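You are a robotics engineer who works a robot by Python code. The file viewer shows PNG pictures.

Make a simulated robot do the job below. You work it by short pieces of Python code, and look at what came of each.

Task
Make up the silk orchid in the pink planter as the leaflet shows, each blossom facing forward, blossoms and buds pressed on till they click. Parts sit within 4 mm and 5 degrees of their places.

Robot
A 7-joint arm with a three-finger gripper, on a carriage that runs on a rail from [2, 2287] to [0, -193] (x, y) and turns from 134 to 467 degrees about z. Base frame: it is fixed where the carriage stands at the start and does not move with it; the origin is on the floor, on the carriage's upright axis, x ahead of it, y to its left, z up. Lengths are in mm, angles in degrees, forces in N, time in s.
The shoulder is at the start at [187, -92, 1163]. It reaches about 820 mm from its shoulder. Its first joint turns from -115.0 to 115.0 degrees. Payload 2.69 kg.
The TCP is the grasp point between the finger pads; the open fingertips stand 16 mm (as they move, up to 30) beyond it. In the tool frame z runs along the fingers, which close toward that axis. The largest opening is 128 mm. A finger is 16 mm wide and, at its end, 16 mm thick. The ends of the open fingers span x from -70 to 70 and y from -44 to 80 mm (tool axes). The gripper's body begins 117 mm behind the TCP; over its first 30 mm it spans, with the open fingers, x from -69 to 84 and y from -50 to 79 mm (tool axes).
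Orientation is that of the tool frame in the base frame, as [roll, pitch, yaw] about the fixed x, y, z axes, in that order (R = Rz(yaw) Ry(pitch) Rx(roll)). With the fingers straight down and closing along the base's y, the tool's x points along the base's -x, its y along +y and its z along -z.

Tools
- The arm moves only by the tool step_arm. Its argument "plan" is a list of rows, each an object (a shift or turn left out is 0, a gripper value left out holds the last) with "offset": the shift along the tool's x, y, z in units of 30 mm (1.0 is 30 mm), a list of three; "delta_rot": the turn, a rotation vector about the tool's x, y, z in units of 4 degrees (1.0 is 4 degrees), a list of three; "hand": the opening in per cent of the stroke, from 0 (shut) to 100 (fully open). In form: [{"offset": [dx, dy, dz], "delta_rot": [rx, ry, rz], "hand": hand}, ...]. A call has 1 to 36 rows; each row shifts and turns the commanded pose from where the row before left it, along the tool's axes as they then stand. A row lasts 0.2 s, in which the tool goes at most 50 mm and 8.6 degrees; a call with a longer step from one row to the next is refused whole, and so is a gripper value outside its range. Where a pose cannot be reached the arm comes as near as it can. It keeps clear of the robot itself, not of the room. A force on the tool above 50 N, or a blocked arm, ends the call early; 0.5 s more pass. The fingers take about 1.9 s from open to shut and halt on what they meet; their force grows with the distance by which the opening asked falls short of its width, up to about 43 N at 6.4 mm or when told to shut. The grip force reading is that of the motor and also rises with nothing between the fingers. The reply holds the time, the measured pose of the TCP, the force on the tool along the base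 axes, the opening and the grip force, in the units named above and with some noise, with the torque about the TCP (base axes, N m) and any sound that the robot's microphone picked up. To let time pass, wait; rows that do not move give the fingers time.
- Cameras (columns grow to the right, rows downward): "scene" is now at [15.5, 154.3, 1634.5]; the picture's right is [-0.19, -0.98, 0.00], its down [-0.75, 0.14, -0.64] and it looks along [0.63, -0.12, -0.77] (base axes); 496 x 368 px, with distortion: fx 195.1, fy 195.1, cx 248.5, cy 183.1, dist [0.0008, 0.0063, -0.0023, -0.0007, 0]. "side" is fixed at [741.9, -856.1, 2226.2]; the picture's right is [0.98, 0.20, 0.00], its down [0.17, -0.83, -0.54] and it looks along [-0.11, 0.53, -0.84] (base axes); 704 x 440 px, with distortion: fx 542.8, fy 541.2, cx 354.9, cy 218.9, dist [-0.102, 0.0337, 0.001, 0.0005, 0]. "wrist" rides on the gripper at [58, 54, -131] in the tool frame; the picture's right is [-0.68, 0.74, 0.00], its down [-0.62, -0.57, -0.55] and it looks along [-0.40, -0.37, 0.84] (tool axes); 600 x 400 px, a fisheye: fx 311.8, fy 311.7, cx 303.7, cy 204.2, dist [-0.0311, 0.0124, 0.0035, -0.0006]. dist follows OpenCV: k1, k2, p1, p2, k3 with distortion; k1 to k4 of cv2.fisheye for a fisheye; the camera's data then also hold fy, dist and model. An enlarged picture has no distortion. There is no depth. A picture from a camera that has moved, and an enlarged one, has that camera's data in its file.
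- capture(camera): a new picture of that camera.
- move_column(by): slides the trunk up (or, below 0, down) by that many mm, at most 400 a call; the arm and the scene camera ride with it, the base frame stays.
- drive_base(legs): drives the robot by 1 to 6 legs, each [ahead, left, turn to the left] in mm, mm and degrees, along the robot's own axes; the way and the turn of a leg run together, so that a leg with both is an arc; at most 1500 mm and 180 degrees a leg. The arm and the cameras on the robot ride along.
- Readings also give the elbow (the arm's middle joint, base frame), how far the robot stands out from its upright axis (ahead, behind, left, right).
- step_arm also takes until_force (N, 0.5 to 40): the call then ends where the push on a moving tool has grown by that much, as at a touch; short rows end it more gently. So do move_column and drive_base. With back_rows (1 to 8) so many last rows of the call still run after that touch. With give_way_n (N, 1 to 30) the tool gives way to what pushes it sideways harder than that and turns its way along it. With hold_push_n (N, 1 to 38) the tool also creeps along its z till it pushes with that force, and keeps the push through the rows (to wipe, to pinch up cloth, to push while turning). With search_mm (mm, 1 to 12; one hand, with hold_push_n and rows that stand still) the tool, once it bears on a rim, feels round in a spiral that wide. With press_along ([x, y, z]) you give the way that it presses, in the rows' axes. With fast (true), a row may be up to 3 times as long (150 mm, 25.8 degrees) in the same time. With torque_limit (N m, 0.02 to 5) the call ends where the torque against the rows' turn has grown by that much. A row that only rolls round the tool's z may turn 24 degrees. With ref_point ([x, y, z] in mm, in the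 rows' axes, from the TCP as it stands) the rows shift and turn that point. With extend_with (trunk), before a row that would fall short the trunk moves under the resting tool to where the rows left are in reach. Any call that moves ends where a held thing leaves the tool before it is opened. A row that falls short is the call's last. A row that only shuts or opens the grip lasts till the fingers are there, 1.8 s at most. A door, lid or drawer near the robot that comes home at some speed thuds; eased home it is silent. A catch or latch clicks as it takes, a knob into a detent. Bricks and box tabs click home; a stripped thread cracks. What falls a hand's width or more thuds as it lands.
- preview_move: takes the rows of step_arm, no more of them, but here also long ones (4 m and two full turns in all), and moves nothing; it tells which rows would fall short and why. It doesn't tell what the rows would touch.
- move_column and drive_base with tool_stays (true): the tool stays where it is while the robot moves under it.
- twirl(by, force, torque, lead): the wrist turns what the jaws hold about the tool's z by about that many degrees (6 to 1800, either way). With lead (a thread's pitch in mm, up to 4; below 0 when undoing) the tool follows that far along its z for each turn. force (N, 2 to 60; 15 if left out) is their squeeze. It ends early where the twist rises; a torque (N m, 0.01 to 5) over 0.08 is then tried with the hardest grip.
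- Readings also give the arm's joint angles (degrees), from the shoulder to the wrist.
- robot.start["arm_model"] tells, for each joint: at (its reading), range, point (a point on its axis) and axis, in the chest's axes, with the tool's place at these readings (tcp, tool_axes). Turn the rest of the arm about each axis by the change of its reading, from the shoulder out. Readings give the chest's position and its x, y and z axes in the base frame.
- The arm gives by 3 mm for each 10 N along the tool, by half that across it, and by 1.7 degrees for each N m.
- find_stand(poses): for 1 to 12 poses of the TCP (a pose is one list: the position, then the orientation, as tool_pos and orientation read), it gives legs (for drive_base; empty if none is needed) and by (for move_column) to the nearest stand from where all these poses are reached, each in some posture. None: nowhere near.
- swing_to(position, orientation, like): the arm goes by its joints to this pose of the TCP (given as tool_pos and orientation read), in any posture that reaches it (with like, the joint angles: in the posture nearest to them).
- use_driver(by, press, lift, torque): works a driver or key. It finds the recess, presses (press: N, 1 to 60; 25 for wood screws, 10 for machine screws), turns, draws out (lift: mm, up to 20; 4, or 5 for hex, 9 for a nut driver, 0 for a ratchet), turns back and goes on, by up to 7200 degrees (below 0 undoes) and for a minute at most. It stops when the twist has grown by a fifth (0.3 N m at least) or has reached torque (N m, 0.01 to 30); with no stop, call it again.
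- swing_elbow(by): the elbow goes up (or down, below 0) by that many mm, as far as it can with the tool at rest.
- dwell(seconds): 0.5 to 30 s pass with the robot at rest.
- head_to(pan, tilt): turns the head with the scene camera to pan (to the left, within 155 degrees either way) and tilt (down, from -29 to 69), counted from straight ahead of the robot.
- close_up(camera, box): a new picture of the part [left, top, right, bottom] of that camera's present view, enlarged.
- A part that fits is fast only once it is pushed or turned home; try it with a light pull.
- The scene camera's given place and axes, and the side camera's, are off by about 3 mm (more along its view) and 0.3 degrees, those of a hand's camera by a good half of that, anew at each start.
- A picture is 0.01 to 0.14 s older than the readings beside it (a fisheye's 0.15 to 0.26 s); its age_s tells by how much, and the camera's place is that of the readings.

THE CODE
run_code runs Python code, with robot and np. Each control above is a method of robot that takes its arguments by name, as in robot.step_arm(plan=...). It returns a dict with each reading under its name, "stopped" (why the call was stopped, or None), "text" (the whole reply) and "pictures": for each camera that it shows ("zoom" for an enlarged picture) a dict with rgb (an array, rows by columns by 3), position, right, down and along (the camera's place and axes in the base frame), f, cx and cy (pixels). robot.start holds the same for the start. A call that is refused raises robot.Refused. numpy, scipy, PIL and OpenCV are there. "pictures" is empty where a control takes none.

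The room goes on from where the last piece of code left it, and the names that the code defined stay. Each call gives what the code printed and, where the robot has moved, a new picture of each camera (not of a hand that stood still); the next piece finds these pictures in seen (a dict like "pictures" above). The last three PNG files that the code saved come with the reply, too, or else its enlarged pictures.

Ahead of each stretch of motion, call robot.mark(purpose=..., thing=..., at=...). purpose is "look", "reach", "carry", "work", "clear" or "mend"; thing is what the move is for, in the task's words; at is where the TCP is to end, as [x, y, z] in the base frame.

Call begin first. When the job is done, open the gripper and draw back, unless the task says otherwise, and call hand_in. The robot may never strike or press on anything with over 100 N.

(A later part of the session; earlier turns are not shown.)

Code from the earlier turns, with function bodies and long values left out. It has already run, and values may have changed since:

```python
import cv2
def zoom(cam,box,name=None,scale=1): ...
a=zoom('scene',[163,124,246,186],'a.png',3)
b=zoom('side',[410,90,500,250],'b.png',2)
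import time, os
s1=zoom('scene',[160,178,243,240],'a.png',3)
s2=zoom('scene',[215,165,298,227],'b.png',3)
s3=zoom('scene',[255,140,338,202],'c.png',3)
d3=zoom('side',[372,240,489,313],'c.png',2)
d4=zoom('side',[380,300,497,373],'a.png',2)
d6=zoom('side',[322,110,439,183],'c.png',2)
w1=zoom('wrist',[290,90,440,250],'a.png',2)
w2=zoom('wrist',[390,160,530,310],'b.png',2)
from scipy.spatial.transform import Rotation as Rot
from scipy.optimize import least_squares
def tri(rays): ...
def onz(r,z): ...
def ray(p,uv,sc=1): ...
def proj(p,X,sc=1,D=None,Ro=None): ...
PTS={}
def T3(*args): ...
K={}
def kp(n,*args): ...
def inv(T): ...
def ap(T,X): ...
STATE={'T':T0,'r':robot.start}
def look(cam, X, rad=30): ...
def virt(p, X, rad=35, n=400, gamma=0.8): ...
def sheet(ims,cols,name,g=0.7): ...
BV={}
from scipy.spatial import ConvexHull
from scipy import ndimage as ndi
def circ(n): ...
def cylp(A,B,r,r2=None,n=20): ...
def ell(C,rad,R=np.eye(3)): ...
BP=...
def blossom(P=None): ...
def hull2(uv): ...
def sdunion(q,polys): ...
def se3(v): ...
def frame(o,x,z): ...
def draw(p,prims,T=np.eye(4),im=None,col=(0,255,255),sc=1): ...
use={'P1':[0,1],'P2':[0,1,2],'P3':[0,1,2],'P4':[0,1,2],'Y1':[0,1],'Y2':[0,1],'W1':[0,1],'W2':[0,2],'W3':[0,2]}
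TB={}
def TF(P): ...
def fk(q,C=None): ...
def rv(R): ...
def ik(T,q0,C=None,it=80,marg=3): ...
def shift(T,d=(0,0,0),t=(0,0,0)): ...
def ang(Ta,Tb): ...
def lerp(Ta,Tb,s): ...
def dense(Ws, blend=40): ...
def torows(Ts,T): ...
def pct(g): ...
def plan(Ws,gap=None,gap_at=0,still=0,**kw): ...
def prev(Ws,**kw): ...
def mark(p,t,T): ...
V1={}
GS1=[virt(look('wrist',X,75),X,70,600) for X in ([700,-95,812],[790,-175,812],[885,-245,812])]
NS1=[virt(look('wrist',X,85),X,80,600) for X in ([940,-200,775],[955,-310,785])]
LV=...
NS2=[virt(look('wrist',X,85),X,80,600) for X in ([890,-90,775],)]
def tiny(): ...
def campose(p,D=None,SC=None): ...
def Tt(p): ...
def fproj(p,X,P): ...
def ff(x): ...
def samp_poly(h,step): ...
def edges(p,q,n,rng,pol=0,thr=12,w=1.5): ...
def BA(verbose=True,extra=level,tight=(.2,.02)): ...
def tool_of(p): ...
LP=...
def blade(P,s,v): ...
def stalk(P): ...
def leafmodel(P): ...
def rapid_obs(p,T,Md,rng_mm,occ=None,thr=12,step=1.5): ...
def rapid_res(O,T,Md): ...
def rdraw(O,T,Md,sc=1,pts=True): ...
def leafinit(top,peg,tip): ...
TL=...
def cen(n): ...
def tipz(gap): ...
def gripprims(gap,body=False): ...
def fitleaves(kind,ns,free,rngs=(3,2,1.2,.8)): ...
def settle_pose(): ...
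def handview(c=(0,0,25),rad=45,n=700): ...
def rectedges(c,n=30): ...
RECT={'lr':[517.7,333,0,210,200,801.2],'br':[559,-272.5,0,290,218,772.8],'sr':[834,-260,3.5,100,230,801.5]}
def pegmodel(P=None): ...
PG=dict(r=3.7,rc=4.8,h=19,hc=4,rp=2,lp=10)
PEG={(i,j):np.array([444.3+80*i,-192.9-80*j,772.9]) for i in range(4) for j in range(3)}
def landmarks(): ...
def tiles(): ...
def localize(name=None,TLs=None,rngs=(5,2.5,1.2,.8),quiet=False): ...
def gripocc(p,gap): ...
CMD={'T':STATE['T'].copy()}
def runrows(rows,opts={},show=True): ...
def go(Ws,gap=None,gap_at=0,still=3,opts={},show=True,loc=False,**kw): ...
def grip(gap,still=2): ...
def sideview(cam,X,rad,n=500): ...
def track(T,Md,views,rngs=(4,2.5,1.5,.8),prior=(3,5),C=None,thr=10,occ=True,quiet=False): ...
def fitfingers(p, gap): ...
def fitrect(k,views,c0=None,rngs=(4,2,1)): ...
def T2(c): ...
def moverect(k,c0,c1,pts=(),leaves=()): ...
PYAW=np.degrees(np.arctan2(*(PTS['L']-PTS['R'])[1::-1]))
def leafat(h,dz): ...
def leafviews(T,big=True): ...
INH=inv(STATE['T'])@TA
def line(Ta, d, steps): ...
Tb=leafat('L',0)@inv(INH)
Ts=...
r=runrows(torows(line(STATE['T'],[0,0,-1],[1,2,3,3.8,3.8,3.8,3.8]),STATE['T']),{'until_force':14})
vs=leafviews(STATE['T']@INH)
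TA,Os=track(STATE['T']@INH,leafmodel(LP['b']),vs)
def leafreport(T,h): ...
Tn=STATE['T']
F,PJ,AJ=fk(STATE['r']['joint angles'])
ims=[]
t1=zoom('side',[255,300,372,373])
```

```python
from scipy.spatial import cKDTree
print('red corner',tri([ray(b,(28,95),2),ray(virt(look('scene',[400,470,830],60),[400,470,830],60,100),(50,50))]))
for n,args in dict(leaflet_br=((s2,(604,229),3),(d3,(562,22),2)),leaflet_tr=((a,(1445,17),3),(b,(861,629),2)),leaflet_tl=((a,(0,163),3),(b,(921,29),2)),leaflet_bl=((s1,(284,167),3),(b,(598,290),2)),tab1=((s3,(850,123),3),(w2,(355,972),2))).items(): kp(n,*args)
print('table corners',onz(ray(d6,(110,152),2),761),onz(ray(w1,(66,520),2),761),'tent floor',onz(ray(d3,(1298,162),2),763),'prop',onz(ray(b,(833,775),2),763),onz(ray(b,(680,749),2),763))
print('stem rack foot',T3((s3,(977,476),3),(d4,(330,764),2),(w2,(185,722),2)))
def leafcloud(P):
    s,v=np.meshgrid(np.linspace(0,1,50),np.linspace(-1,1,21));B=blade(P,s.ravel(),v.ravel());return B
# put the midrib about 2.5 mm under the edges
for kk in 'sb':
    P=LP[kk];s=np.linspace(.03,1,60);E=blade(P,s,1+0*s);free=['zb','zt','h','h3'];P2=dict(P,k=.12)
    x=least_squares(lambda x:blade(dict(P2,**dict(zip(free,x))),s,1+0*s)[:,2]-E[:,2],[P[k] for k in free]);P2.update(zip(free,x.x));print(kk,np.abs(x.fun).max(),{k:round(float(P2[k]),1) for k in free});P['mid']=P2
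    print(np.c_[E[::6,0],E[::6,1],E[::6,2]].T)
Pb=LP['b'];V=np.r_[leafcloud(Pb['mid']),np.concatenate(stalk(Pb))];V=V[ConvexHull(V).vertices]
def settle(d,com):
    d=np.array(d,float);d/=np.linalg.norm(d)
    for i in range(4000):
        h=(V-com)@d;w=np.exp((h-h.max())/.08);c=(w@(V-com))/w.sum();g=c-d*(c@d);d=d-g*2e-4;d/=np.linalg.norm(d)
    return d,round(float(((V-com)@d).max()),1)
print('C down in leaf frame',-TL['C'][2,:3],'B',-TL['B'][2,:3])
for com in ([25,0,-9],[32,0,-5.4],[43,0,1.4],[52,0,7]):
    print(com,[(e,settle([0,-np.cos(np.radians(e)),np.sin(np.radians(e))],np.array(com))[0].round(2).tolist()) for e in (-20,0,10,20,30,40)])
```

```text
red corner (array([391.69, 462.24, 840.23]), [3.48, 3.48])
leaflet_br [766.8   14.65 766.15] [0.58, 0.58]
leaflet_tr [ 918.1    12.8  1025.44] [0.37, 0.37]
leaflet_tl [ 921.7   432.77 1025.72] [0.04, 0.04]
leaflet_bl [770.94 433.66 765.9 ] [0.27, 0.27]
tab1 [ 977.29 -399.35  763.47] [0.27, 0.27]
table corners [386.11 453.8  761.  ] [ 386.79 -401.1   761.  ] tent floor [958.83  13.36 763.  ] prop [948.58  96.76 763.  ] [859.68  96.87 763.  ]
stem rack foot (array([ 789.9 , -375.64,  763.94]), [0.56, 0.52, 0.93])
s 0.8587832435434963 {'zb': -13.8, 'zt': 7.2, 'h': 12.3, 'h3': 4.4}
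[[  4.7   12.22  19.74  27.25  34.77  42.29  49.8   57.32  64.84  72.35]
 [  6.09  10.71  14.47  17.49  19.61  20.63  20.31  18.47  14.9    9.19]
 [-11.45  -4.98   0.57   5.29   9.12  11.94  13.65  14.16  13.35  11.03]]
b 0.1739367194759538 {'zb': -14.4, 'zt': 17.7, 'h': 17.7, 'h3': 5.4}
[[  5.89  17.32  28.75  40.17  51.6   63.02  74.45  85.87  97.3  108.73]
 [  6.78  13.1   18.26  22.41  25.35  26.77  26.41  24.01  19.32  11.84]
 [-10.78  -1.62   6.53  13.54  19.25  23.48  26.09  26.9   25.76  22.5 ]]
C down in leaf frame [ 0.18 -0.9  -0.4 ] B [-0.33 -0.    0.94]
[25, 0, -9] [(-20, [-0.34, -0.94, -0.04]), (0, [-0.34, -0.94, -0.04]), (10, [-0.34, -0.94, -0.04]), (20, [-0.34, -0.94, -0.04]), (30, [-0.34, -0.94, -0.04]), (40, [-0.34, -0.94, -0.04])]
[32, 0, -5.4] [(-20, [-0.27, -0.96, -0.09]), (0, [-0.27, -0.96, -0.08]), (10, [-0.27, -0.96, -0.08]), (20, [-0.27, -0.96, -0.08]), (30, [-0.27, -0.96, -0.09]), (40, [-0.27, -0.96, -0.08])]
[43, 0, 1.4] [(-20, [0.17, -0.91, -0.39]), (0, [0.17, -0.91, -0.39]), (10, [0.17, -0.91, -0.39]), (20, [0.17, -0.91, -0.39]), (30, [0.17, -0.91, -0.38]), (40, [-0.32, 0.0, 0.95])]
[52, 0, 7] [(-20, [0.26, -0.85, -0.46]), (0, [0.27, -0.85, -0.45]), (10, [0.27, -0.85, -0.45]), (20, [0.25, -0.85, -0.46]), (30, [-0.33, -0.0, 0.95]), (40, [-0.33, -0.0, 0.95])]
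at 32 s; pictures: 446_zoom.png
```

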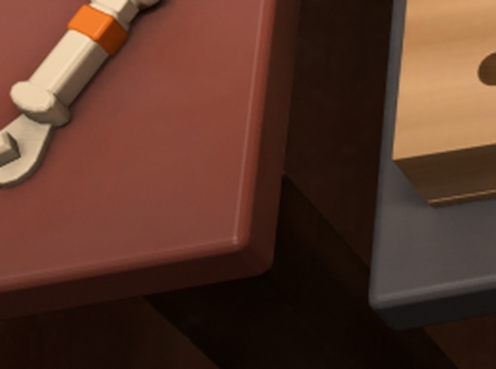

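```python
ZT=762.6
# stem frame: origin foot bottom, z up, x forward; sg=+1 leans to +y (right stem), -1 to -y (left stem)
SP=dict(a=9.6,Lf=63,rs=3.9,rb=1.9,zb=103,z2=265,y2=36,zt=318,yt=46,xf=18,rc=4.8,hc=4.5,rp=2,lp=10,le=9.5,
  y1=46,y2p=4,y3=62,y4=10,y5=72,e1=119,e2=168,e3=192,e4=243,e5=265,r1=104,r2=153,r3=178,r4=228,r5=250,ym=17,zm=178)
def stem_axis(P,z): return np.interp(z,[0,P['zb'],P['zm'],P['z2'],P['zt']],[0,0,P['ym'],P['y2'],P['yt']])
def stem_pins(P,sg):
    out={i:np.array([P['xf'],sg*P[k],P['e%d'%i]+P['le']+P['hc']]) for i,k in zip(range(1,6),['y1','y2p','y3','y4','y5'])}
    out[6]=np.array([0,sg*P['yt'],P['zt']+2+P['hc']]);return out
def stem_segs(P,sg):
    S=[];pts=[[0,sg*stem_axis(P,z),z] for z in (P['Lf'],P['zb'],P['zm'],P['z2'],P['zt'])]
    for A_,B_ in zip(pts,pts[1:]): S.append((A_,B_,P['rs']))
    for i,c in stem_pins(P,sg).items():
        if i<6:
            e=[c[0],c[1],P['e%d'%i]];S+=[([0,sg*stem_axis(P,P['r%d'%i]),P['r%d'%i]],e,P['rb']),(e,c-[0,0,P['hc']],P['rb'])]
        S+=[(c-[0,0,P['hc']],c,P['rc']),(c,c+[0,0,P['lp']-1],P['rp'])]
    return S
def stemmodel(P,sg):
    h=P['a']/2;foot=np.array([[x*k,y*k,z] for x in(-h,h) for y in(-h,h) for z,k in((0,.6),(3,1),(P['Lf'],1))])
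    return {'cur':[],'con':[foot]+[cylp(A_,B_,r,n=12) for A_,B_,r in stem_segs(P,sg)]}
def kabsch(A_,B_):
    ca,cb=A_.mean(0),B_.mean(0);R=Rot.align_vectors(B_-cb,A_-ca)[0].as_matrix();T=np.eye(4);T[:3,:3]=R;T[:3,3]=cb-R@ca;return T
off=np.array([1.5,-.7,-.6]);TS={}
for n,sg,ids in(('g',-1,[1,2,3,4,5,6]),('n',1,[1,3,4,5,6])):
    pins=stem_pins(SP,sg);A_=np.array([pins[i]+[0,0,10] for i in ids]+[[0,0,63]]);B_=np.array([K[n+'_'+('t' if i==6 else str(i))] for i in ids]+[K[n+'_foot1']])+off
    TS[n]=kabsch(A_,B_);print(n,np.linalg.norm(ap(TS[n],A_)-B_,axis=1))
for p in GS1+NS1+NS2: p['gap']=127.8
SV={'g':GS1+[s3,d3,d4],'n':[d3,d4,s3]+NS1+NS2}
free=list(SP);SP0=dict(SP)
for rg in (3.5,2.5,1.6,1,.8):
    Os={n:[rapid_obs(p,shift(TS[n],t=[0,0,0]),stemmodel(SP,sg),rg,gripocc(p,p['gap']) if 'gap' in p else None,thr=16,step=2.5) for p in SV[n]] for n,sg in(('g',-1),('n',1))}
    def un(x): return dict(zip(free,x)),{n:TS[n]@se3([0,0,170,0,0,0])@se3(x[len(free)+6*i:len(free)+6*i+6])@se3([0,0,-170,0,0,0]) for i,n in enumerate('gn')}
    def f(x):
        P,Ts=un(x);return np.concatenate([rapid_res(O,Ts[n],Md) for n,Md in(('g',stemmodel(P,-1)),('n',stemmodel(P,1))) for O in Os[n]]+[[(P[k]-SP0[k])/(.3 if SP0[k]<5 and k!='y2p' else 2) for k in free]])
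    s=least_squares(f,np.r_[[SP[k] for k in free],np.zeros(12)],loss='cauchy',f_scale=max(1.5,rg),x_scale='jac',max_nfev=6);SP,Ts=un(s.x);TS.update(Ts)
print(np.median(np.abs(s.fun)),{k:round(float(v),1) for k,v in SP.items()});print(TS);print(stem_pins(SP,1))
sheet([cv2.resize(rdraw(O,TS[n],stemmodel(SP,sg),pts=False),(600,600 if O['p']['rgb'].shape[0]==600 else 375)) for n,sg,ii in(('g',-1,[0,1,2]),('n',1,[1,4,5])) for O in [Os[n][i] for i in ii]],3,'a.png')
```

```text
g [0.79 0.88 1.74 1.64 0.69 1.09 2.07]
n [0.96 1.8  1.72 0.63 1.23 1.4 ]
1.149618352854752 {'a': 9.9, 'Lf': 65.6, 'rs': 3.6, 'rb': 1.5, 'zb': 106.7, 'z2': 258.2, 'y2': 37.1, 'zt': 321.5, 'yt': 45.8, 'xf': 18.0, 'rc': 4.9, 'hc': 5.1, 'rp': 1.9, 'lp': 10.7, 'le': 7.6, 'y1': 45.9, 'y2p': 3.9, 'y3': 63.8, 'y4': 9.8, 'y5': 71.7, 'e1': 123.2, 'e2': 173.0, 'e3': 196.2, 'e4': 249.0, 'e5': 269.1, 'r1': 105.1, 'r2': 155.5, 'r3': 179.8, 'r4': 231.1, 'r5': 251.1, 'ym': 14.2, 'zm': 169.8}
{'g': array([[  -0.31,    0.67,   -0.68,  919.88],
       [  -0.34,    0.59,    0.73, -276.8 ],
       [   0.89,    0.46,    0.04,  806.04],
       [   0.  ,    0.  ,    0.  ,    1.  ]]), 'n': array([[  0.12,   0.99,   0.12, 882.6 ],
       [ -0.08,   0.13,  -0.99, -32.85],
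       [ -0.99,   0.11,   0.1 , 766.69],
       [  0.  ,   0.  ,   0.  ,   1.  ]])}
{1: array([ 18.02,  45.92, 135.89]), 2: array([ 18.02,   3.9 , 185.7 ]), 3: array([ 18.02,  63.81, 208.93]), 4: array([ 18.02,   9.8 , 261.72]), 5: array([ 18.02,  71.68, 281.79]), 6: array([  0.  ,  45.75, 328.61])}
at 32 s; pictures: a.png
```

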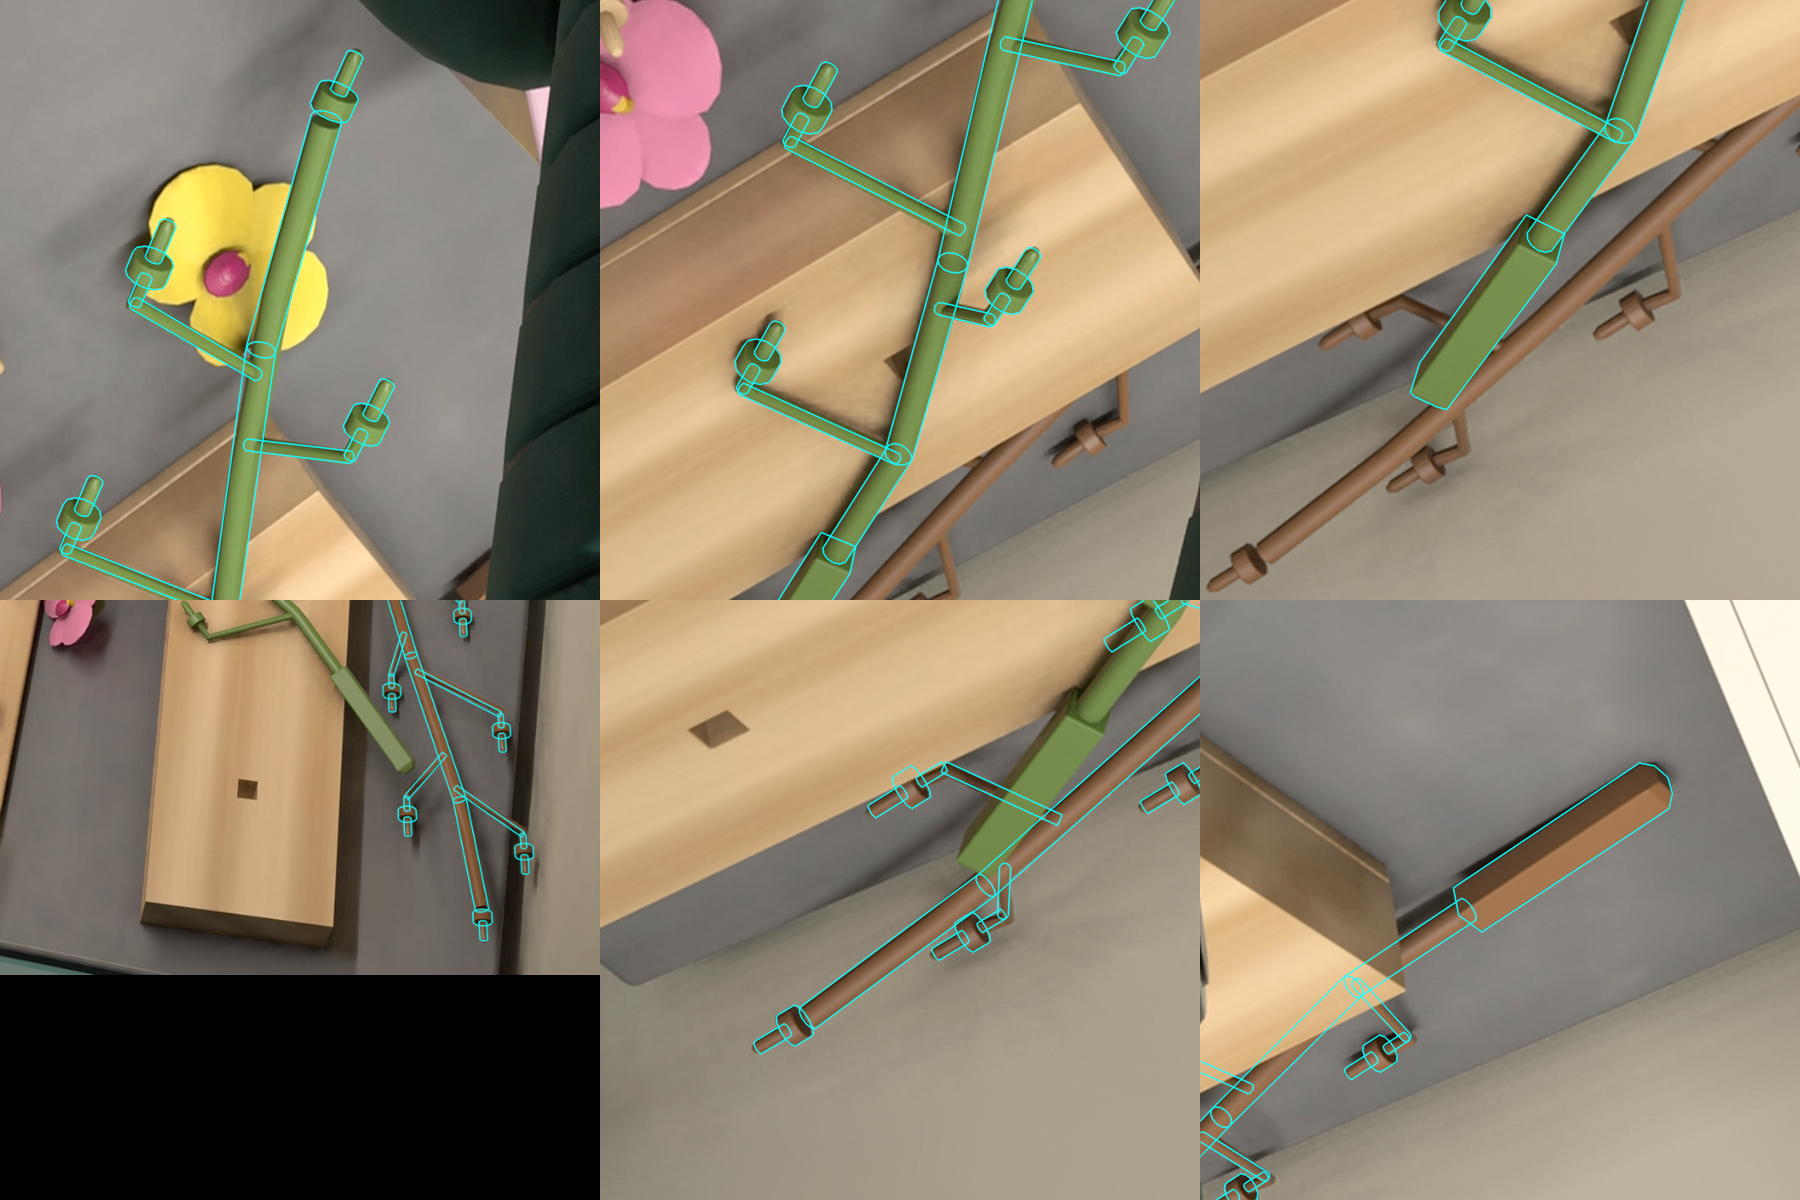

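```python
def rapid_obs(p,T,Md,rng_mm,occ=None,thr=12,step=1.5):
    Ro=campose(p);mm=np.linalg.norm(ap(T,Md.get('c',[0,0,0]))-Ro[1])/p['f'];rng=max(2,rng_mm/mm);O={'p':p,'Ro':Ro,'mm':mm,'cur':[],'con':[]}
    hs=[hull2(proj(p,ap(T,x),Ro=Ro)) for x in Md['con']];oc=ap(inv(T),Ro[1]);Hh,W=p['rgb'].shape[:2]
    if '_v' not in p: p['_v']=ndi.binary_erosion(ndi.binary_closing(p['rgb'].sum(2)>0,iterations=2,border_value=1),iterations=5,border_value=1)
    def free(q):
        ok=p['_v'][np.clip(q[:,1].astype(int),0,Hh-1),np.clip(q[:,0].astype(int),0,W-1)]
        return ok&(sdunion(q,occ)>1.0/mm) if occ else ok
    for c in Md['cur']:
        q=proj(p,ap(T,c),Ro=Ro);t=np.gradient(q,axis=0);n=np.stack([t[:,1],-t[:,0]],1);n/=np.linalg.norm(n,axis=1,keepdims=True)+1e-9
        r,ok=edges(p,q,n,rng,0,thr);ok&=free(q)&free(r);O['cur'].append((np.where(ok)[0],r[ok],n[ok]))
    for i,h in enumerate(hs):
        q,n=samp_poly(h,step/mm)
        if len(q)==0: O['con'].append(q);continue
        ok=free(q);hd=Md['hide'](i,oc) if 'hide' in Md else [j for j in range(len(hs)) if j!=i]
        if hd: ok&=sdunion(q,[hs[j] for j in hd])>.5/mm
        r,ok2=edges(p,q,n,rng,0,thr);O['con'].append(r[ok&ok2&free(r)])
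    O['sig']=max(.12,mm*.45,{'side':.3,'scene':.45,'wrist':0}[p['cam']]);return O
def blmodel(P=None):
    P=P or BP;M=blossom(P);n=TF(P)[:3,0];C=TF(P)[:3,3]
    def hide(i,oc):
        v=oc-C;fr=v@n/np.linalg.norm(v);pets=[j for j in range(5) if j!=i]
        if i<5: return pets+([5] if fr>-.1 else [])+([6] if fr<.1 else [])
        if i==5: return [] if fr>.1 else pets+[6]
        return pets+[5] if fr>-.1 else []
    return {'cur':[],'con':M['pet']+M['lip']+M['hub'],'hide':hide,'c':[6,0,12]}
FLW={n:TB[n]@TF(BP) for n in TB}
BP.update(rh=6.3,Lh=21.5,tilt=15,x0=10.8,z0=12.3,la=3.2,lb=4.8,lc=6.0,lx=5.3);BP0=dict(BP)
BVW={n:[BV[n][i] for i in use[n]]+[V1[k] for k in (n,n+'b',n+'c') if V1.get(k)] for n in use}
for n in use:
    TB[n]=shift(FLW[n]@inv(TF(BP)),[1.4,-.7,-.6])
    for k,g in((n,127.8),(n+'b',127.8),(n+'c',16.5)):
        if V1.get(k): V1[k]['gap']=g
    TB[n],_=track(TB[n],blmodel(),BVW[n],C=[6,0,12],rngs=(2.5,1.5),quiet=True)
free=[k for k in BP if k!='xt'];names=['P1','P3','W1','W3','W2','Y1'];Cc=se3([6,0,12,0,0,0]);t0=time.time()
for rg in (2,1.3,.9,.7):
    Md=blmodel();Os={n:[rapid_obs(p,TB[n],Md,rg,gripocc(p,p['gap']) if 'gap' in p else None,thr=12,step=2) for p in BVW[n]] for n in names}
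    def un(x): return dict(BP,**dict(zip(free,x))),{n:TB[n]@Cc@se3(x[len(free)+6*i:len(free)+6*i+6])@inv(Cc) for i,n in enumerate(names)}
    def f(x):
        P,Ts=un(x);Md=blmodel(P);return np.concatenate([rapid_res(O,Ts[n],Md) for n in names for O in Os[n]]+[[(P[k]-BP0[k])/2 for k in free]])
    s=least_squares(f,np.r_[[BP[k] for k in free],np.zeros(6*len(names))],loss='cauchy',f_scale=max(1.5,2*rg),x_scale='jac',max_nfev=6);BP,Ts=un(s.x);TB.update(Ts)
print(time.time()-t0,np.median(np.abs(s.fun)),{k:round(float(v),1) for k,v in BP.items()})
for n in use:
    TB[n],Os[n]=track(TB[n],blmodel(),BVW[n],C=[6,0,12],rngs=(1.5,.8),quiet=True);Vv=[ap(TB[n],x)[:,2].min() for x in blmodel()['con']];print(n,TB[n][:3,3],'X',TB[n][:3,0],'Z',TB[n][:3,2],'low',np.array(Vv))
sheet([rdraw(O,TB[n],blmodel(),pts=False) for n in ['P1','W3'] for O in Os[n]][:10],5,'a.png')
```

```text
41.52729153633118 0.7736453115129687 {'rh': 6.5, 'Lh': 21.7, 'x0': 9.3, 'z0': 12.3, 'tilt': 15.3, 'dt': 12.5, 'at': 12.7, 'bt': 10.0, 'ct': 5.6, 'xt': 0.3, 'pl': 8.1, 'dl': 13.7, 'al': 12.3, 'bl': 14.4, 'cl': 8.3, 'xl': 0.4, 'ps': -53.6, 'ds': 14.6, 'as_': 11.1, 'bs': 8.2, 'cs': 7.5, 'xs': -0.1, 'lx': 5.0, 'lz': -4.2, 'la': 3.7, 'lb': 5.4, 'lc': 6.1}
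P1 [ 596.45 -128.35  764.17] X [0.84 0.39 0.36] Z [-0.4   0.    0.92] low [778.72 767.94 772.09 761.63 764.92 773.23 761.62]
P2 [ 729.46 -206.43  764.53] X [-0.91 -0.19  0.36] Z [0.3  0.28 0.91] low [778.87 772.75 767.67 765.55 761.46 773.47 761.91]
P3 [ 656.8  -288.84  776.48] X [-0.58  0.73  0.36] Z [ 0.05 -0.4   0.91] low [790.82 779.6  784.65 773.36 777.42 785.38 773.88]
P4 [ 584.48 -388.28  773.15] X [-0.67  0.18  0.72] Z [ 0.56 -0.52  0.65] low [787.36 780.37 786.04 777.66 782.31 786.01 768.25]
Y1 [493.6  -90.53 764.08] X [-0.57 -0.73  0.37] Z [0.23 0.29 0.93] low [778.88 770.16 770.22 763.36 763.42 773.38 761.67]
Y2 [ 720.49 -114.09  768.36] X [-0.54 -0.1   0.84] Z [-0.18  0.98  0.01] low [768.8  776.12 764.3  777.61 770.56 776.82 761.91]
W1 [ 468.65 -159.86  776.74] X [-0.4   0.34  0.85] Z [-0.18  0.88 -0.44] low [764.13 772.86 766.3  781.68 778.33 780.59 761.81]
W2 [ 428.95 -265.7   776.75] X [-0.35  0.87  0.36] Z [-0.06 -0.4   0.91] low [791.08 779.84 784.94 773.62 777.72 785.65 774.14]
W3 [ 457.56 -386.1   783.21] X [ 0.09 -0.67 -0.74] Z [-0.1  -0.74  0.66] low [784.1  774.71 770.73 766.03 762.97 772.85 778.43]
at 32 s; pictures: a.png
```

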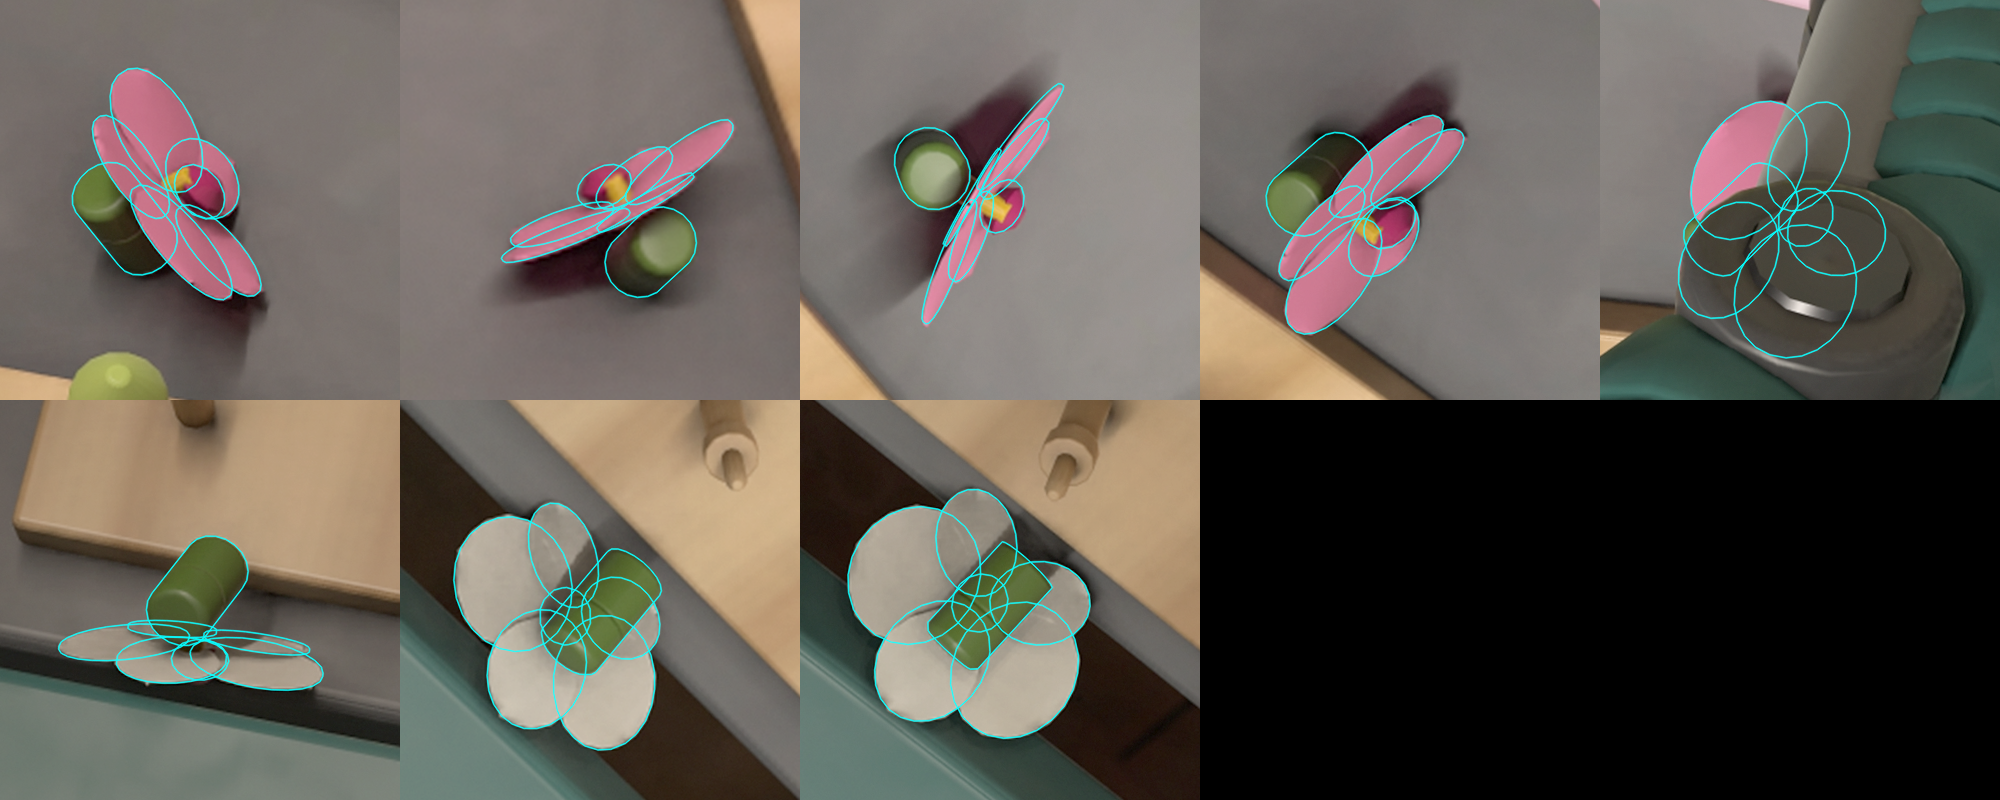

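```python
ZT=762.3
def seg(A_,B_,r,step=3):
    A_=np.asarray(A_,float);B_=np.asarray(B_,float);n=max(2,int(np.linalg.norm(B_-A_)/step)+2);t=np.linspace(0,1,n)[:,None];return np.c_[A_*(1-t)+B_*t,np.full(n,r)]
def leafsph(P):
    s,v=np.meshgrid(np.linspace(0,1,36),np.linspace(-1,1,13));B=blade(P['mid'],s.ravel(),v.ravel())
    return np.r_[np.c_[B,np.full(len(B),1.)],seg([0,0,-4],[0,0,-20],6.2),seg([0,0,-22],[0,0,-55],4.8)]
def blsph():
    g=[(r*np.cos(t),r*np.sin(t)) for r in (0,4,8,12,16,20,23) for t in np.arange(max(1,int(r*2.4)))*2*np.pi/max(1,int(r*2.4))];g=np.array(g)
    D=ap(TF(BP),np.c_[np.full(len(g),.5),g[:,0],g[:,1]+1.5]);c,s=circ(14)
    return np.r_[np.c_[D,np.full(len(D),1.2)],np.concatenate([np.c_[4.5*c,4.5*s,np.full(14,z),np.full(14,2.)] for z in np.linspace(2,19.7,8)]),[[*ap(TF(BP),[5,0,-4.2]),4.5]]]
def stemsph(sg): return np.concatenate([seg([0,0,4],[0,0,62],6)]+[seg(A_,B_,min(r,3.8)) for A_,B_,r in stem_segs(SP,sg)])
SPH={'s':leafsph(LP['s']),'b':leafsph(LP['b']),'bl':blsph(),'g':stemsph(-1),'n':stemsph(1),'bud':np.r_[seg([0,0,5],[0,0,20],6.5),[[0,0,30,9.3],[0,0,38,4]]]}
TB['W4']=frame([0,0,0],[0,0,-1],[-.05,-1,0])@se3([0,0,0,0,15,0]);TB['W4'][:3,3]=np.array([886.5,54,779])-TB['W4'][:3,:3]@[0,0,11]
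TU={'U1':se3([*PEG[2,0][:2],797,0,0,0]),'U2':se3([*PEG[3,2][:2],797,0,0,0])}
PG.update(h=24,lp=10.7,rp=1.9,rc=4.9,hc=5)
def box(c,h,yaw=0,R=None):
    T=se3([*c,0,0,yaw])
    if R is not None: T[:3,:3]=R
    return (inv(T),np.array(h,float))
def scene_build():
    global BOXES,CLOUDS
    B={'table':box([682,26,ZT-20],[296,428,20]),'wall':box([1089,0,1000],[100,3000,1000]),'teal':box([300,-821,779],[678,400,20]),'red':box([684,862,822],[296,400,18])}
    for k,c in RECT.items(): B[k]=box([c[0],c[1],(c[5]+ZT)/2],[c[3]/2,c[4]/2,(c[5]-ZT)/2],c[2])
    pc=(PTS['L']+PTS['R'])/2;B['planter']=box([pc[0],pc[1],(852.6+ZT)/2],[66,66,(852.6-ZT)/2],PYAW)
    o=(K['leaflet_bl']+K['leaflet_br']+K['leaflet_tl']+K['leaflet_tr'])/4;F=frame(o,K['leaflet_tl']-K['leaflet_bl'],np.cross(K['leaflet_tl']-K['leaflet_bl'],K['leaflet_bl']-K['leaflet_br']))
    B['leaflet']=box(o-F[:3,2]*1.5,[151,210.5,2],R=F[:3,:3]);B['tentfloor']=box([864,223,763],[96,210,1.5]);B['tentprop']=box([905,100,820],[45,3,58]);B['tentprop2']=box([880,100,880],[40,3,60])
    C={}
    for n,T in TL.items(): S=SPH['b' if n.isupper() else 's'];C[n]=np.c_[ap(T,S[:,:3]),S[:,3]]
    for d,key in((TB,'bl'),(TU,'bud')):
        for n,T in d.items(): S=SPH[key];C[n]=np.c_[ap(T,S[:,:3]),S[:,3]]
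    for n,T in TS.items(): S=SPH[n];C['stem_'+n]=np.c_[ap(T,S[:,:3]),S[:,3]]
    for k,c in PEG.items(): C['peg%d%d'%k]=np.r_[seg(c,c+[0,0,20],4.5),seg(c+[0,0,24],c+[0,0,33],2)]
    BOXES=B;CLOUDS={k:(v,v[:,:3].mean(0),np.linalg.norm(v[:,:3]-v[:,:3].mean(0),axis=1).max()+7) for k,v in C.items()}
_GS={}
def gripsph(gap):
    key=round(gap*2)
    if key in _GS: return _GS[key]
    out=[];r=gap/2+8;tp=tipz(gap);z=np.array([0,0,1.]);c,s=circ(8)
    for az in (90,210,330):
        u=np.array([np.cos(np.radians(az)),np.sin(np.radians(az)),0]);w=np.cross(z,u);k1=u*(r+8.5)+z*(tp-83);k2=u*(r+8.5)+z*(tp-40)
        out+=[seg(u*r+z*(tp-34),u*r+z*(tp-8),8,2.5),np.c_[u*r+z*(tp-4.2)+3.8*(np.outer(c,u)+np.outer(s,w)),np.full(8,4.2)],seg(k2-w*4,k2+w*4,8,8),seg(k1-w*4,k1+w*4,8.5,8),seg(u*(r+1.5)+z*(tp-76),u*(r+1.5)+z*(tp-46),8.3,5),seg(k1,k2,6.5,7),seg(k1,u*38+z*(-120),9,7)]
    c,s=circ(18)
    for zz in(-127,-143,-159,-175): out.append(np.c_[40*c,40*s,np.full(18,zz),np.full(18,10.5)])
    c,s=circ(8);out+=[np.c_[22*c,22*s,np.full(8,-129),np.full(8,12.)],[[0,0,-129,12]],seg([0,0,-190],[0,0,-240],39,12),[[0,0,-280,52]],[[58,54,-140,22],[44,41,-150,14]],[[-58,y,zz,16] for y in(-8,8) for zz in(-150,-172)]]
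    _GS[key]=np.concatenate(out);return _GS[key]
def sph_clear(S,ignore=(),only=None,detail=False):
    best=(999,None,0);X=S[:,:3];rad=S[:,3];det={}
    for k,(Ti,h) in BOXES.items():
        if k in ignore or (only and k not in only): continue
        q=np.abs(ap(Ti,X))-h;d=np.linalg.norm(np.maximum(q,0),axis=1)+np.minimum(q.max(1),0)-rad;i=d.argmin();det[k]=d[i]
        if d[i]<best[0]: best=(d[i],k,i)
    for k,(v,c,R) in CLOUDS.items():
        if k in ignore or (only and k not in only): continue
        j=np.where(np.linalg.norm(X-c,axis=1)-R-rad<(best[0] if not detail else 15))[0]
        if len(j)==0: continue
        d=(cdist(X[j],v[:,:3])-v[:,3]).min(1)-rad[j];i=d.argmin();det[k]=d[i]
        if d[i]<best[0]: best=(d[i],k,j[i])
    return {k:round(float(v),1) for k,v in det.items() if v<15} if detail else best
from scipy.spatial.distance import cdist
def tsph(T,S): return np.c_[ap(T,S[:,:3]),S[:,3]]
def clear(T,gap,ignore=(),**kw): return sph_clear(tsph(T,gripsph(gap)),ignore,**kw)
def armsph(q,C=None):
    F,P,A=fk(q,C);return np.r_[seg(P[2],P[3],50,30),[[*P[3],68]],seg(P[4],P[5],43,25)]
def check(Ws,gap,held=None,ignore=(),hign=(),start=None,q0=None,C=None,blend=40,verbose=True):
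    D,par=dense([STATE['T'] if start is None else start]+list(Ws),blend);q=np.array(STATE['r']['joint angles'] if q0 is None else q0);out={};gaps=np.broadcast_to(gap,len(Ws)+1);emax=0
    for T,s in list(zip(D,par))[::3]+[(D[-1],par[-1])]:
        i=min(int(s),len(Ws)-1);g=np.interp(s,np.arange(len(gaps)),gaps);q,e=ik(T,q,C,it=25);emax=max(emax,e)
        res={'hand':clear(T,g,ignore),'arm':sph_clear(armsph(q,C),ignore)}
        if held is not None: res['held']=sph_clear(tsph(T,held),tuple(ignore)+tuple(hign))
        for k,v in res.items():
            if v[0]<out.get((i,k),(999,))[0]: out[i,k]=(round(float(v[0]),1),v[1],round(float(s),2))
    if verbose:
        for i in range(len(Ws)): print('  leg',i,{k[1]:v for k,v in out.items() if k[0]==i and v[0]<40})
        print('  ik err',round(emax,1),'q',q.round(0))
    return q
def toolframe(p,z,f0):
    # tool with z along z and the single finger (+y) toward f0
    z=np.asarray(z,float);z=z/np.linalg.norm(z);y=np.asarray(f0,float);y=y-z*(y@z);y/=np.linalg.norm(y);T=np.eye(4);T[:3,:3]=np.array([np.cross(y,z),y,z]).T;T[:3,3]=p;return T
def roll(T,deg): return T@se3([0,0,0,0,0,deg])
scene_build()
# leaf B: three fingers round the peg, 24 mm deep
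res=[]
for rl in range(0,360,30):
    G=toolframe([0,0,-59.6+25-28.2],[0,0,1],[np.cos(np.radians(rl)),np.sin(np.radians(rl)),0]);Tg=TL['B']@G;qg,e=ik(Tg,STATE['r']['joint angles'])
    if e>1: continue
    for up in (1,-1):
      for az in (-30,0,30,60,90):
        for el in (12,18):
            Z=np.array([np.cos(np.radians(az))*np.cos(np.radians(el)),np.sin(np.radians(az))*np.cos(np.radians(el)),-np.sin(np.radians(el))]);Y=np.array([0,0,up*1.]);Y-=Z*(Y@Z);Lr=frame([0,0,0],np.cross(Y,Z),Z)
            for c in ([660,190],[640,180],[600,175],[680,200]):
                Lp=Lr.copy();Lp[:2,3]=np.array(c)-(Lr[:3,:3]@[50,0,-10])[:2];Lp[2,3]=ZT+1-(tsph(Lr,SPH['b'])[:,2]-SPH['b'][:,3]).min()
                h=sph_clear(tsph(Lp,SPH['b']),('B','table'));
                if h[0]<12: continue
                cl=clear(Lp@G,25,('B',))
                if cl[0]<6: continue
                q2,e=ik(Lp@G,qg)
                if e<1: res.append((round(ang(Tg,Lp@G)),round(ang(STATE['T'],Tg)),rl,up,az,el,c,round(cl[0]),cl[1],round(h[0]),h[1],q2.round().tolist()))
res.sort(key=lambda r:r[0]+.5*r[1])
for r_ in res[:14]: print(r_)
tiny()
```

```text
(74, 53, 60, 1, -30, 18, [660, 190], 6, 'lr', 37, 'planter', [-107.0, 83.0, 96.0, 68.0, 80.0, -74.0, 66.0])
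(74, 53, 60, 1, -30, 18, [640, 180], 9, 'lr', 24, 'planter', [-107.0, 83.0, 94.0, 76.0, 79.0, -78.0, 73.0])
(74, 81, 90, 1, -30, 18, [660, 190], 7, 'lr', 37, 'planter', [-106.0, 82.0, 96.0, 68.0, 80.0, -75.0, 97.0])
(74, 81, 90, 1, -30, 18, [640, 180], 7, 'lr', 24, 'planter', [-106.0, 83.0, 94.0, 76.0, 79.0, -79.0, 104.0])
(74, 81, 90, 1, -30, 18, [680, 200], 7, 'lr', 37, 'leaflet', [-104.0, 80.0, 98.0, 61.0, 82.0, -72.0, 91.0])
(74, 111, 120, 1, -30, 18, [660, 190], 6, 'lr', 37, 'planter', [-106.0, 82.0, 96.0, 69.0, 80.0, -75.0, 127.0])
(74, 111, 120, 1, -30, 18, [640, 180], 9, 'lr', 24, 'planter', [-107.0, 84.0, 94.0, 76.0, 79.0, -78.0, 133.0])
(74, 111, 120, 1, -30, 18, [680, 200], 6, 'lr', 37, 'leaflet', [-102.0, 78.0, 97.0, 63.0, 82.0, -73.0, 122.0])
(74, 111, 120, 1, 0, 18, [680, 200], 11, 'planter', 44, 'planter', [-108.0, 108.0, 94.0, 78.0, 21.0, -75.0, 141.0])
(79, 111, 120, 1, 0, 12, [680, 200], 8, 'c', 44, 'planter', [-108.0, 108.0, 101.0, 70.0, 24.0, -83.0, 144.0])
(74, 131, 240, 1, -30, 18, [640, 180], 9, 'lr', 24, 'planter', [-19.0, -43.0, 92.0, 98.0, 113.0, -85.0, -84.0])
(74, 131, 240, 1, 0, 18, [680, 200], 11, 'planter', 44, 'planter', [40.0, -93.0, 92.0, 91.0, 79.0, -87.0, -92.0])
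at 32 s; pictures: z.png
```

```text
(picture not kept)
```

```python
GB=toolframe([0,0,-59.6+25-28.2],[0,0,1],[np.cos(np.radians(60)),np.sin(np.radians(60)),0]);Tg=TL['B']@GB;Tp=shift(Tg,t=[0,0,-36])
T1=shift(STATE['T'],[0,0,38]);W=[T1,shift(lerp(T1,Tp,.7),[0,0,28]),Tp]
check(W+[Tg],26,blend=[10,40,5]);prev(W)
mark('clear','big leaf',T1)
runrows([{'offset':[0,0,-2/30],'hand':pct(26)},{'offset':[0,0,0]}],show=False)
mark('reach','big leaf',Tg)
go(W,v=[15,35,20],blend=[10,40],loc=True)
vs=leafviews(TL['A'])[2:];TA,Os=track(TL['A'],leafmodel(LP['b']),vs);leafreport(TA,'L');TL['A']=TA
vs=leafviews(TL['B']);TBn,Os=track(TL['B'],leafmodel(LP['b']),vs);TL['B']=TBn
sheet([cv2.resize(rdraw(O,TBn,leafmodel(LP['b'])),(450,450)) for O in Os],4,'a.png')
```

```text
leg 0 {'hand': (0.2, 'planter', 0.0)}
  leg 1 {'hand': (10.9, 'A', 1.27)}
  leg 2 {'hand': (12.3, 'planter', 2.19)}
  leg 3 {'hand': (8.2, 'B', 3.54)}
  ik err 0.2 q [-30.  28.  64.  88.  38.  27.  42.]
10 rows: every row is in reach
t 36.2 pos [647.6, 164.1, 857.2] ori [169.8, -16.9, 93.2] F [0.5, 0.7, 0.5] M [-0.02, 0.02, 0.01] gap 25.8 gf 0.0 q [-29.0, 28.3, 57.6, 93.4, 35.5, 29.4, 42.9] stop None {'mean force': [0.2, -0.5, -0.08], "joints allow a turn about the tool's z of": [120.0, -210.0]}
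   seen-pose [645.56 164.05 856.53] sd [0.09 0.08 0.12] shift [-0.06 -0.66 -0.32] rot [-0.15 -0.11  0.05] n 336 / 343 {'FM': 8, 'SR': 20, 'br': 31, 'lr': 151, 'lr1': 21, 'lr2': 24, 'lr3': 24, 'lr4': 24, 'sr': 33}
   pose [645.56 164.05 856.53] err [-0.06 -0.44  0.17] [ 0.13 -0.17  0.12] vs cmd [0.39 0.51 5.81]
   track: moved [  6.8  -21.19  33.41  -2.04  -3.02  -3.95] sd [1.31 5.09 8.07 0.53 0.68 0.71] med 0.79 n 128
L top-hole [  2.71 -21.41  57.23] tip depth 2.224163688858198 rot err [-2.55 -3.01 -4.34]
   track: moved [ 0.2   0.16 -0.22 -0.14 -0.1  -0.2 ] sd [0.08 0.07 0.21 0.1  0.13 0.1 ] med 0.78 n 419
at 36 s; pictures: scene, wrist, side, z.png, a.png
```

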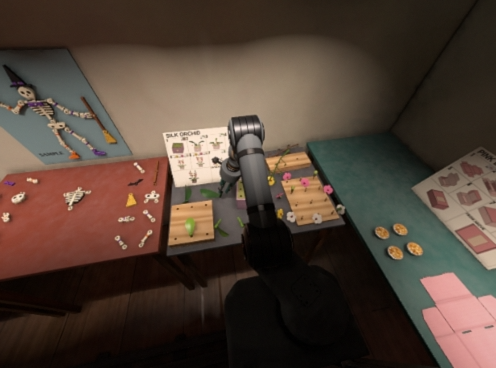

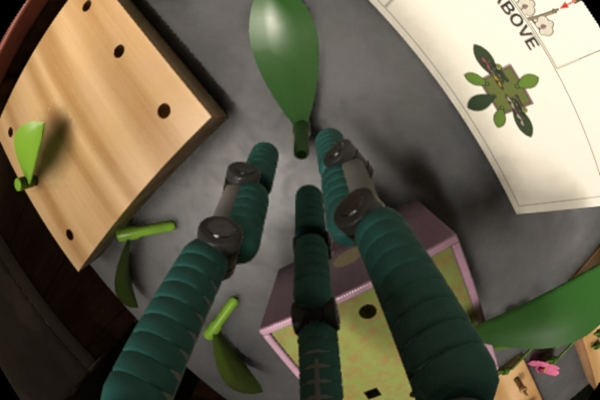

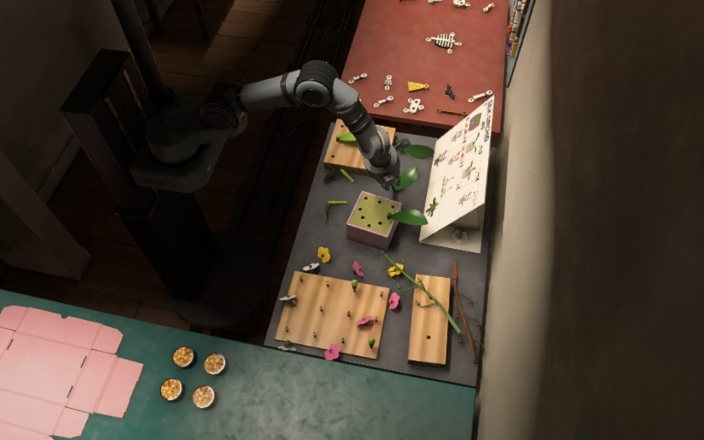

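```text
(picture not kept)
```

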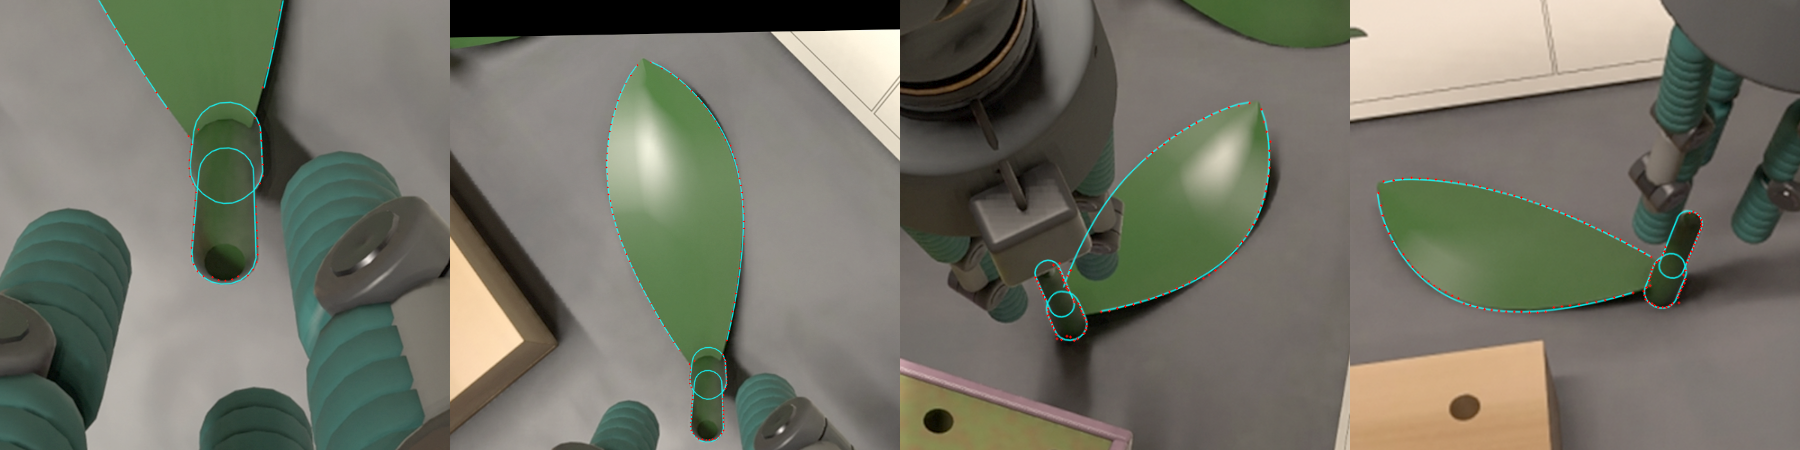

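```python
def seatcheck(n,h,show=None):
    big=n.isupper();T=leafat(h,-35.6);vs=leafviews(T,big);Md=leafmodel(LP['b' if big else 's'])
    T,Os=track(T,Md,vs,prior=(.12,3),C=[0,0,-42],quiet=True);leafreport(T,h);TL[n]=T
    if show: sheet([cv2.resize(rdraw(O,T,Md),(450,450)) for O in Os],4,show)
seatcheck('A','L','b.png');scene_build()
Tg=TL['B']@GB
rows=plan([Tg],v=12)+[{'hand':pct(3)}]+[{'offset':[0,0,0]}]*2
runrows(rows);p=handview((0,0,30),35,500);sheet([p['rgb']],1,'a.png')
```

```text
L top-hole [ 1.12  0.38 23.8 ] tip depth 35.783103355109915 rot err [ 0.17  1.24 -0.24]
t 38.9 pos [652.7, 174.8, 822.8] ori [170.0, -16.4, 93.2] F [0.2, 0.4, 0.4] M [0.0, -0.03, -0.04] gap 9.6 gf 27.5 q [-29.2, 26.8, 64.0, 88.5, 37.4, 27.4, 43.4] stop None {'mean force': [0.09, 0.0, 0.37], "joints allow a turn about the tool's z of": [130.0, -220.0]}
at 39 s; pictures: scene, wrist, side, b.png, z.png, a.png
```

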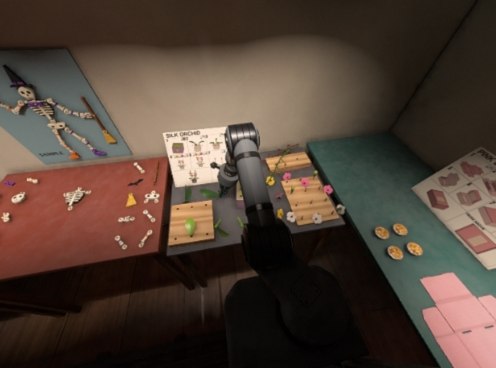

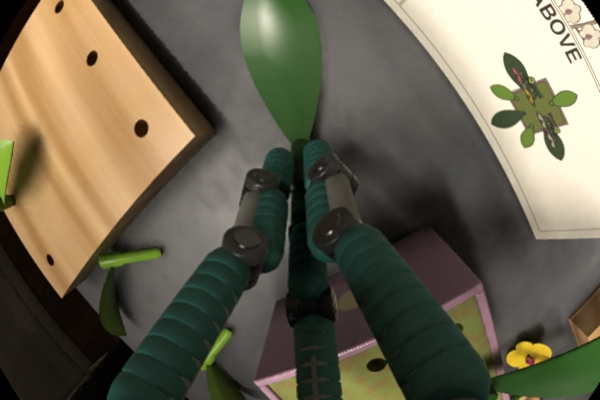

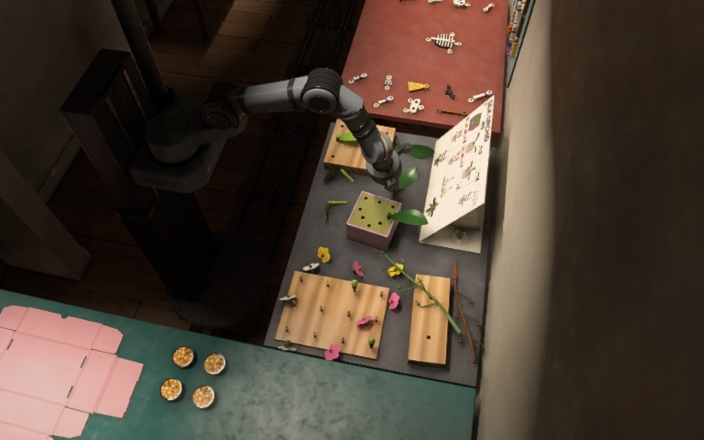

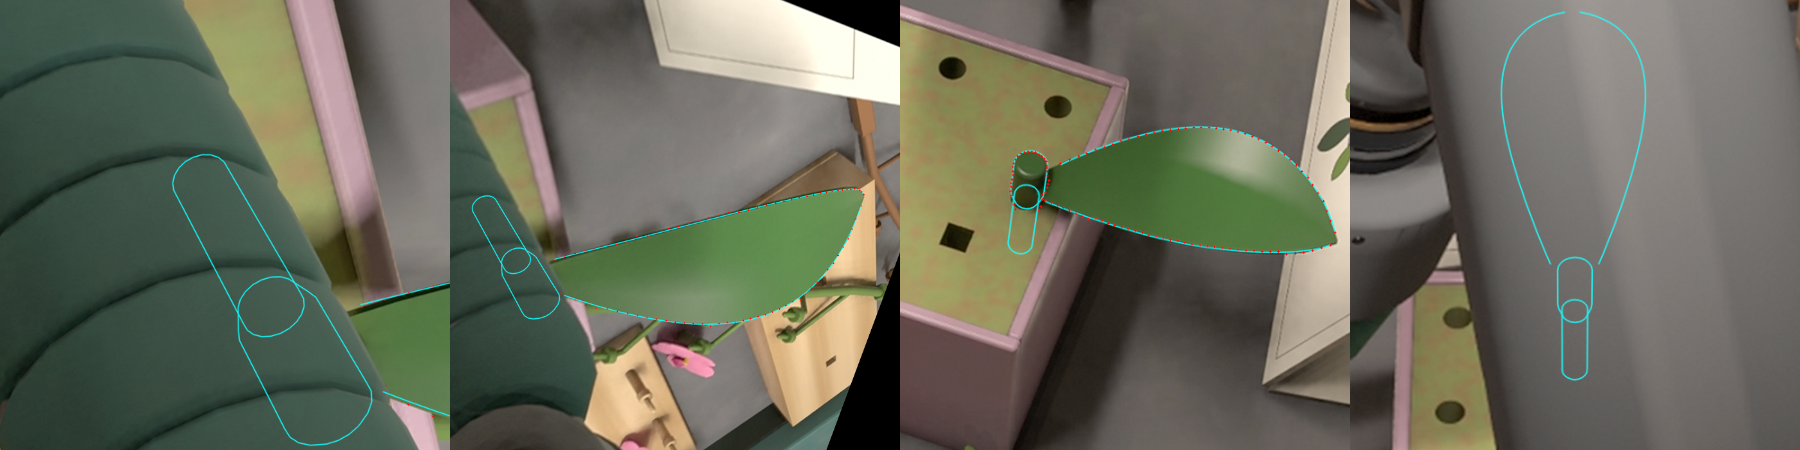

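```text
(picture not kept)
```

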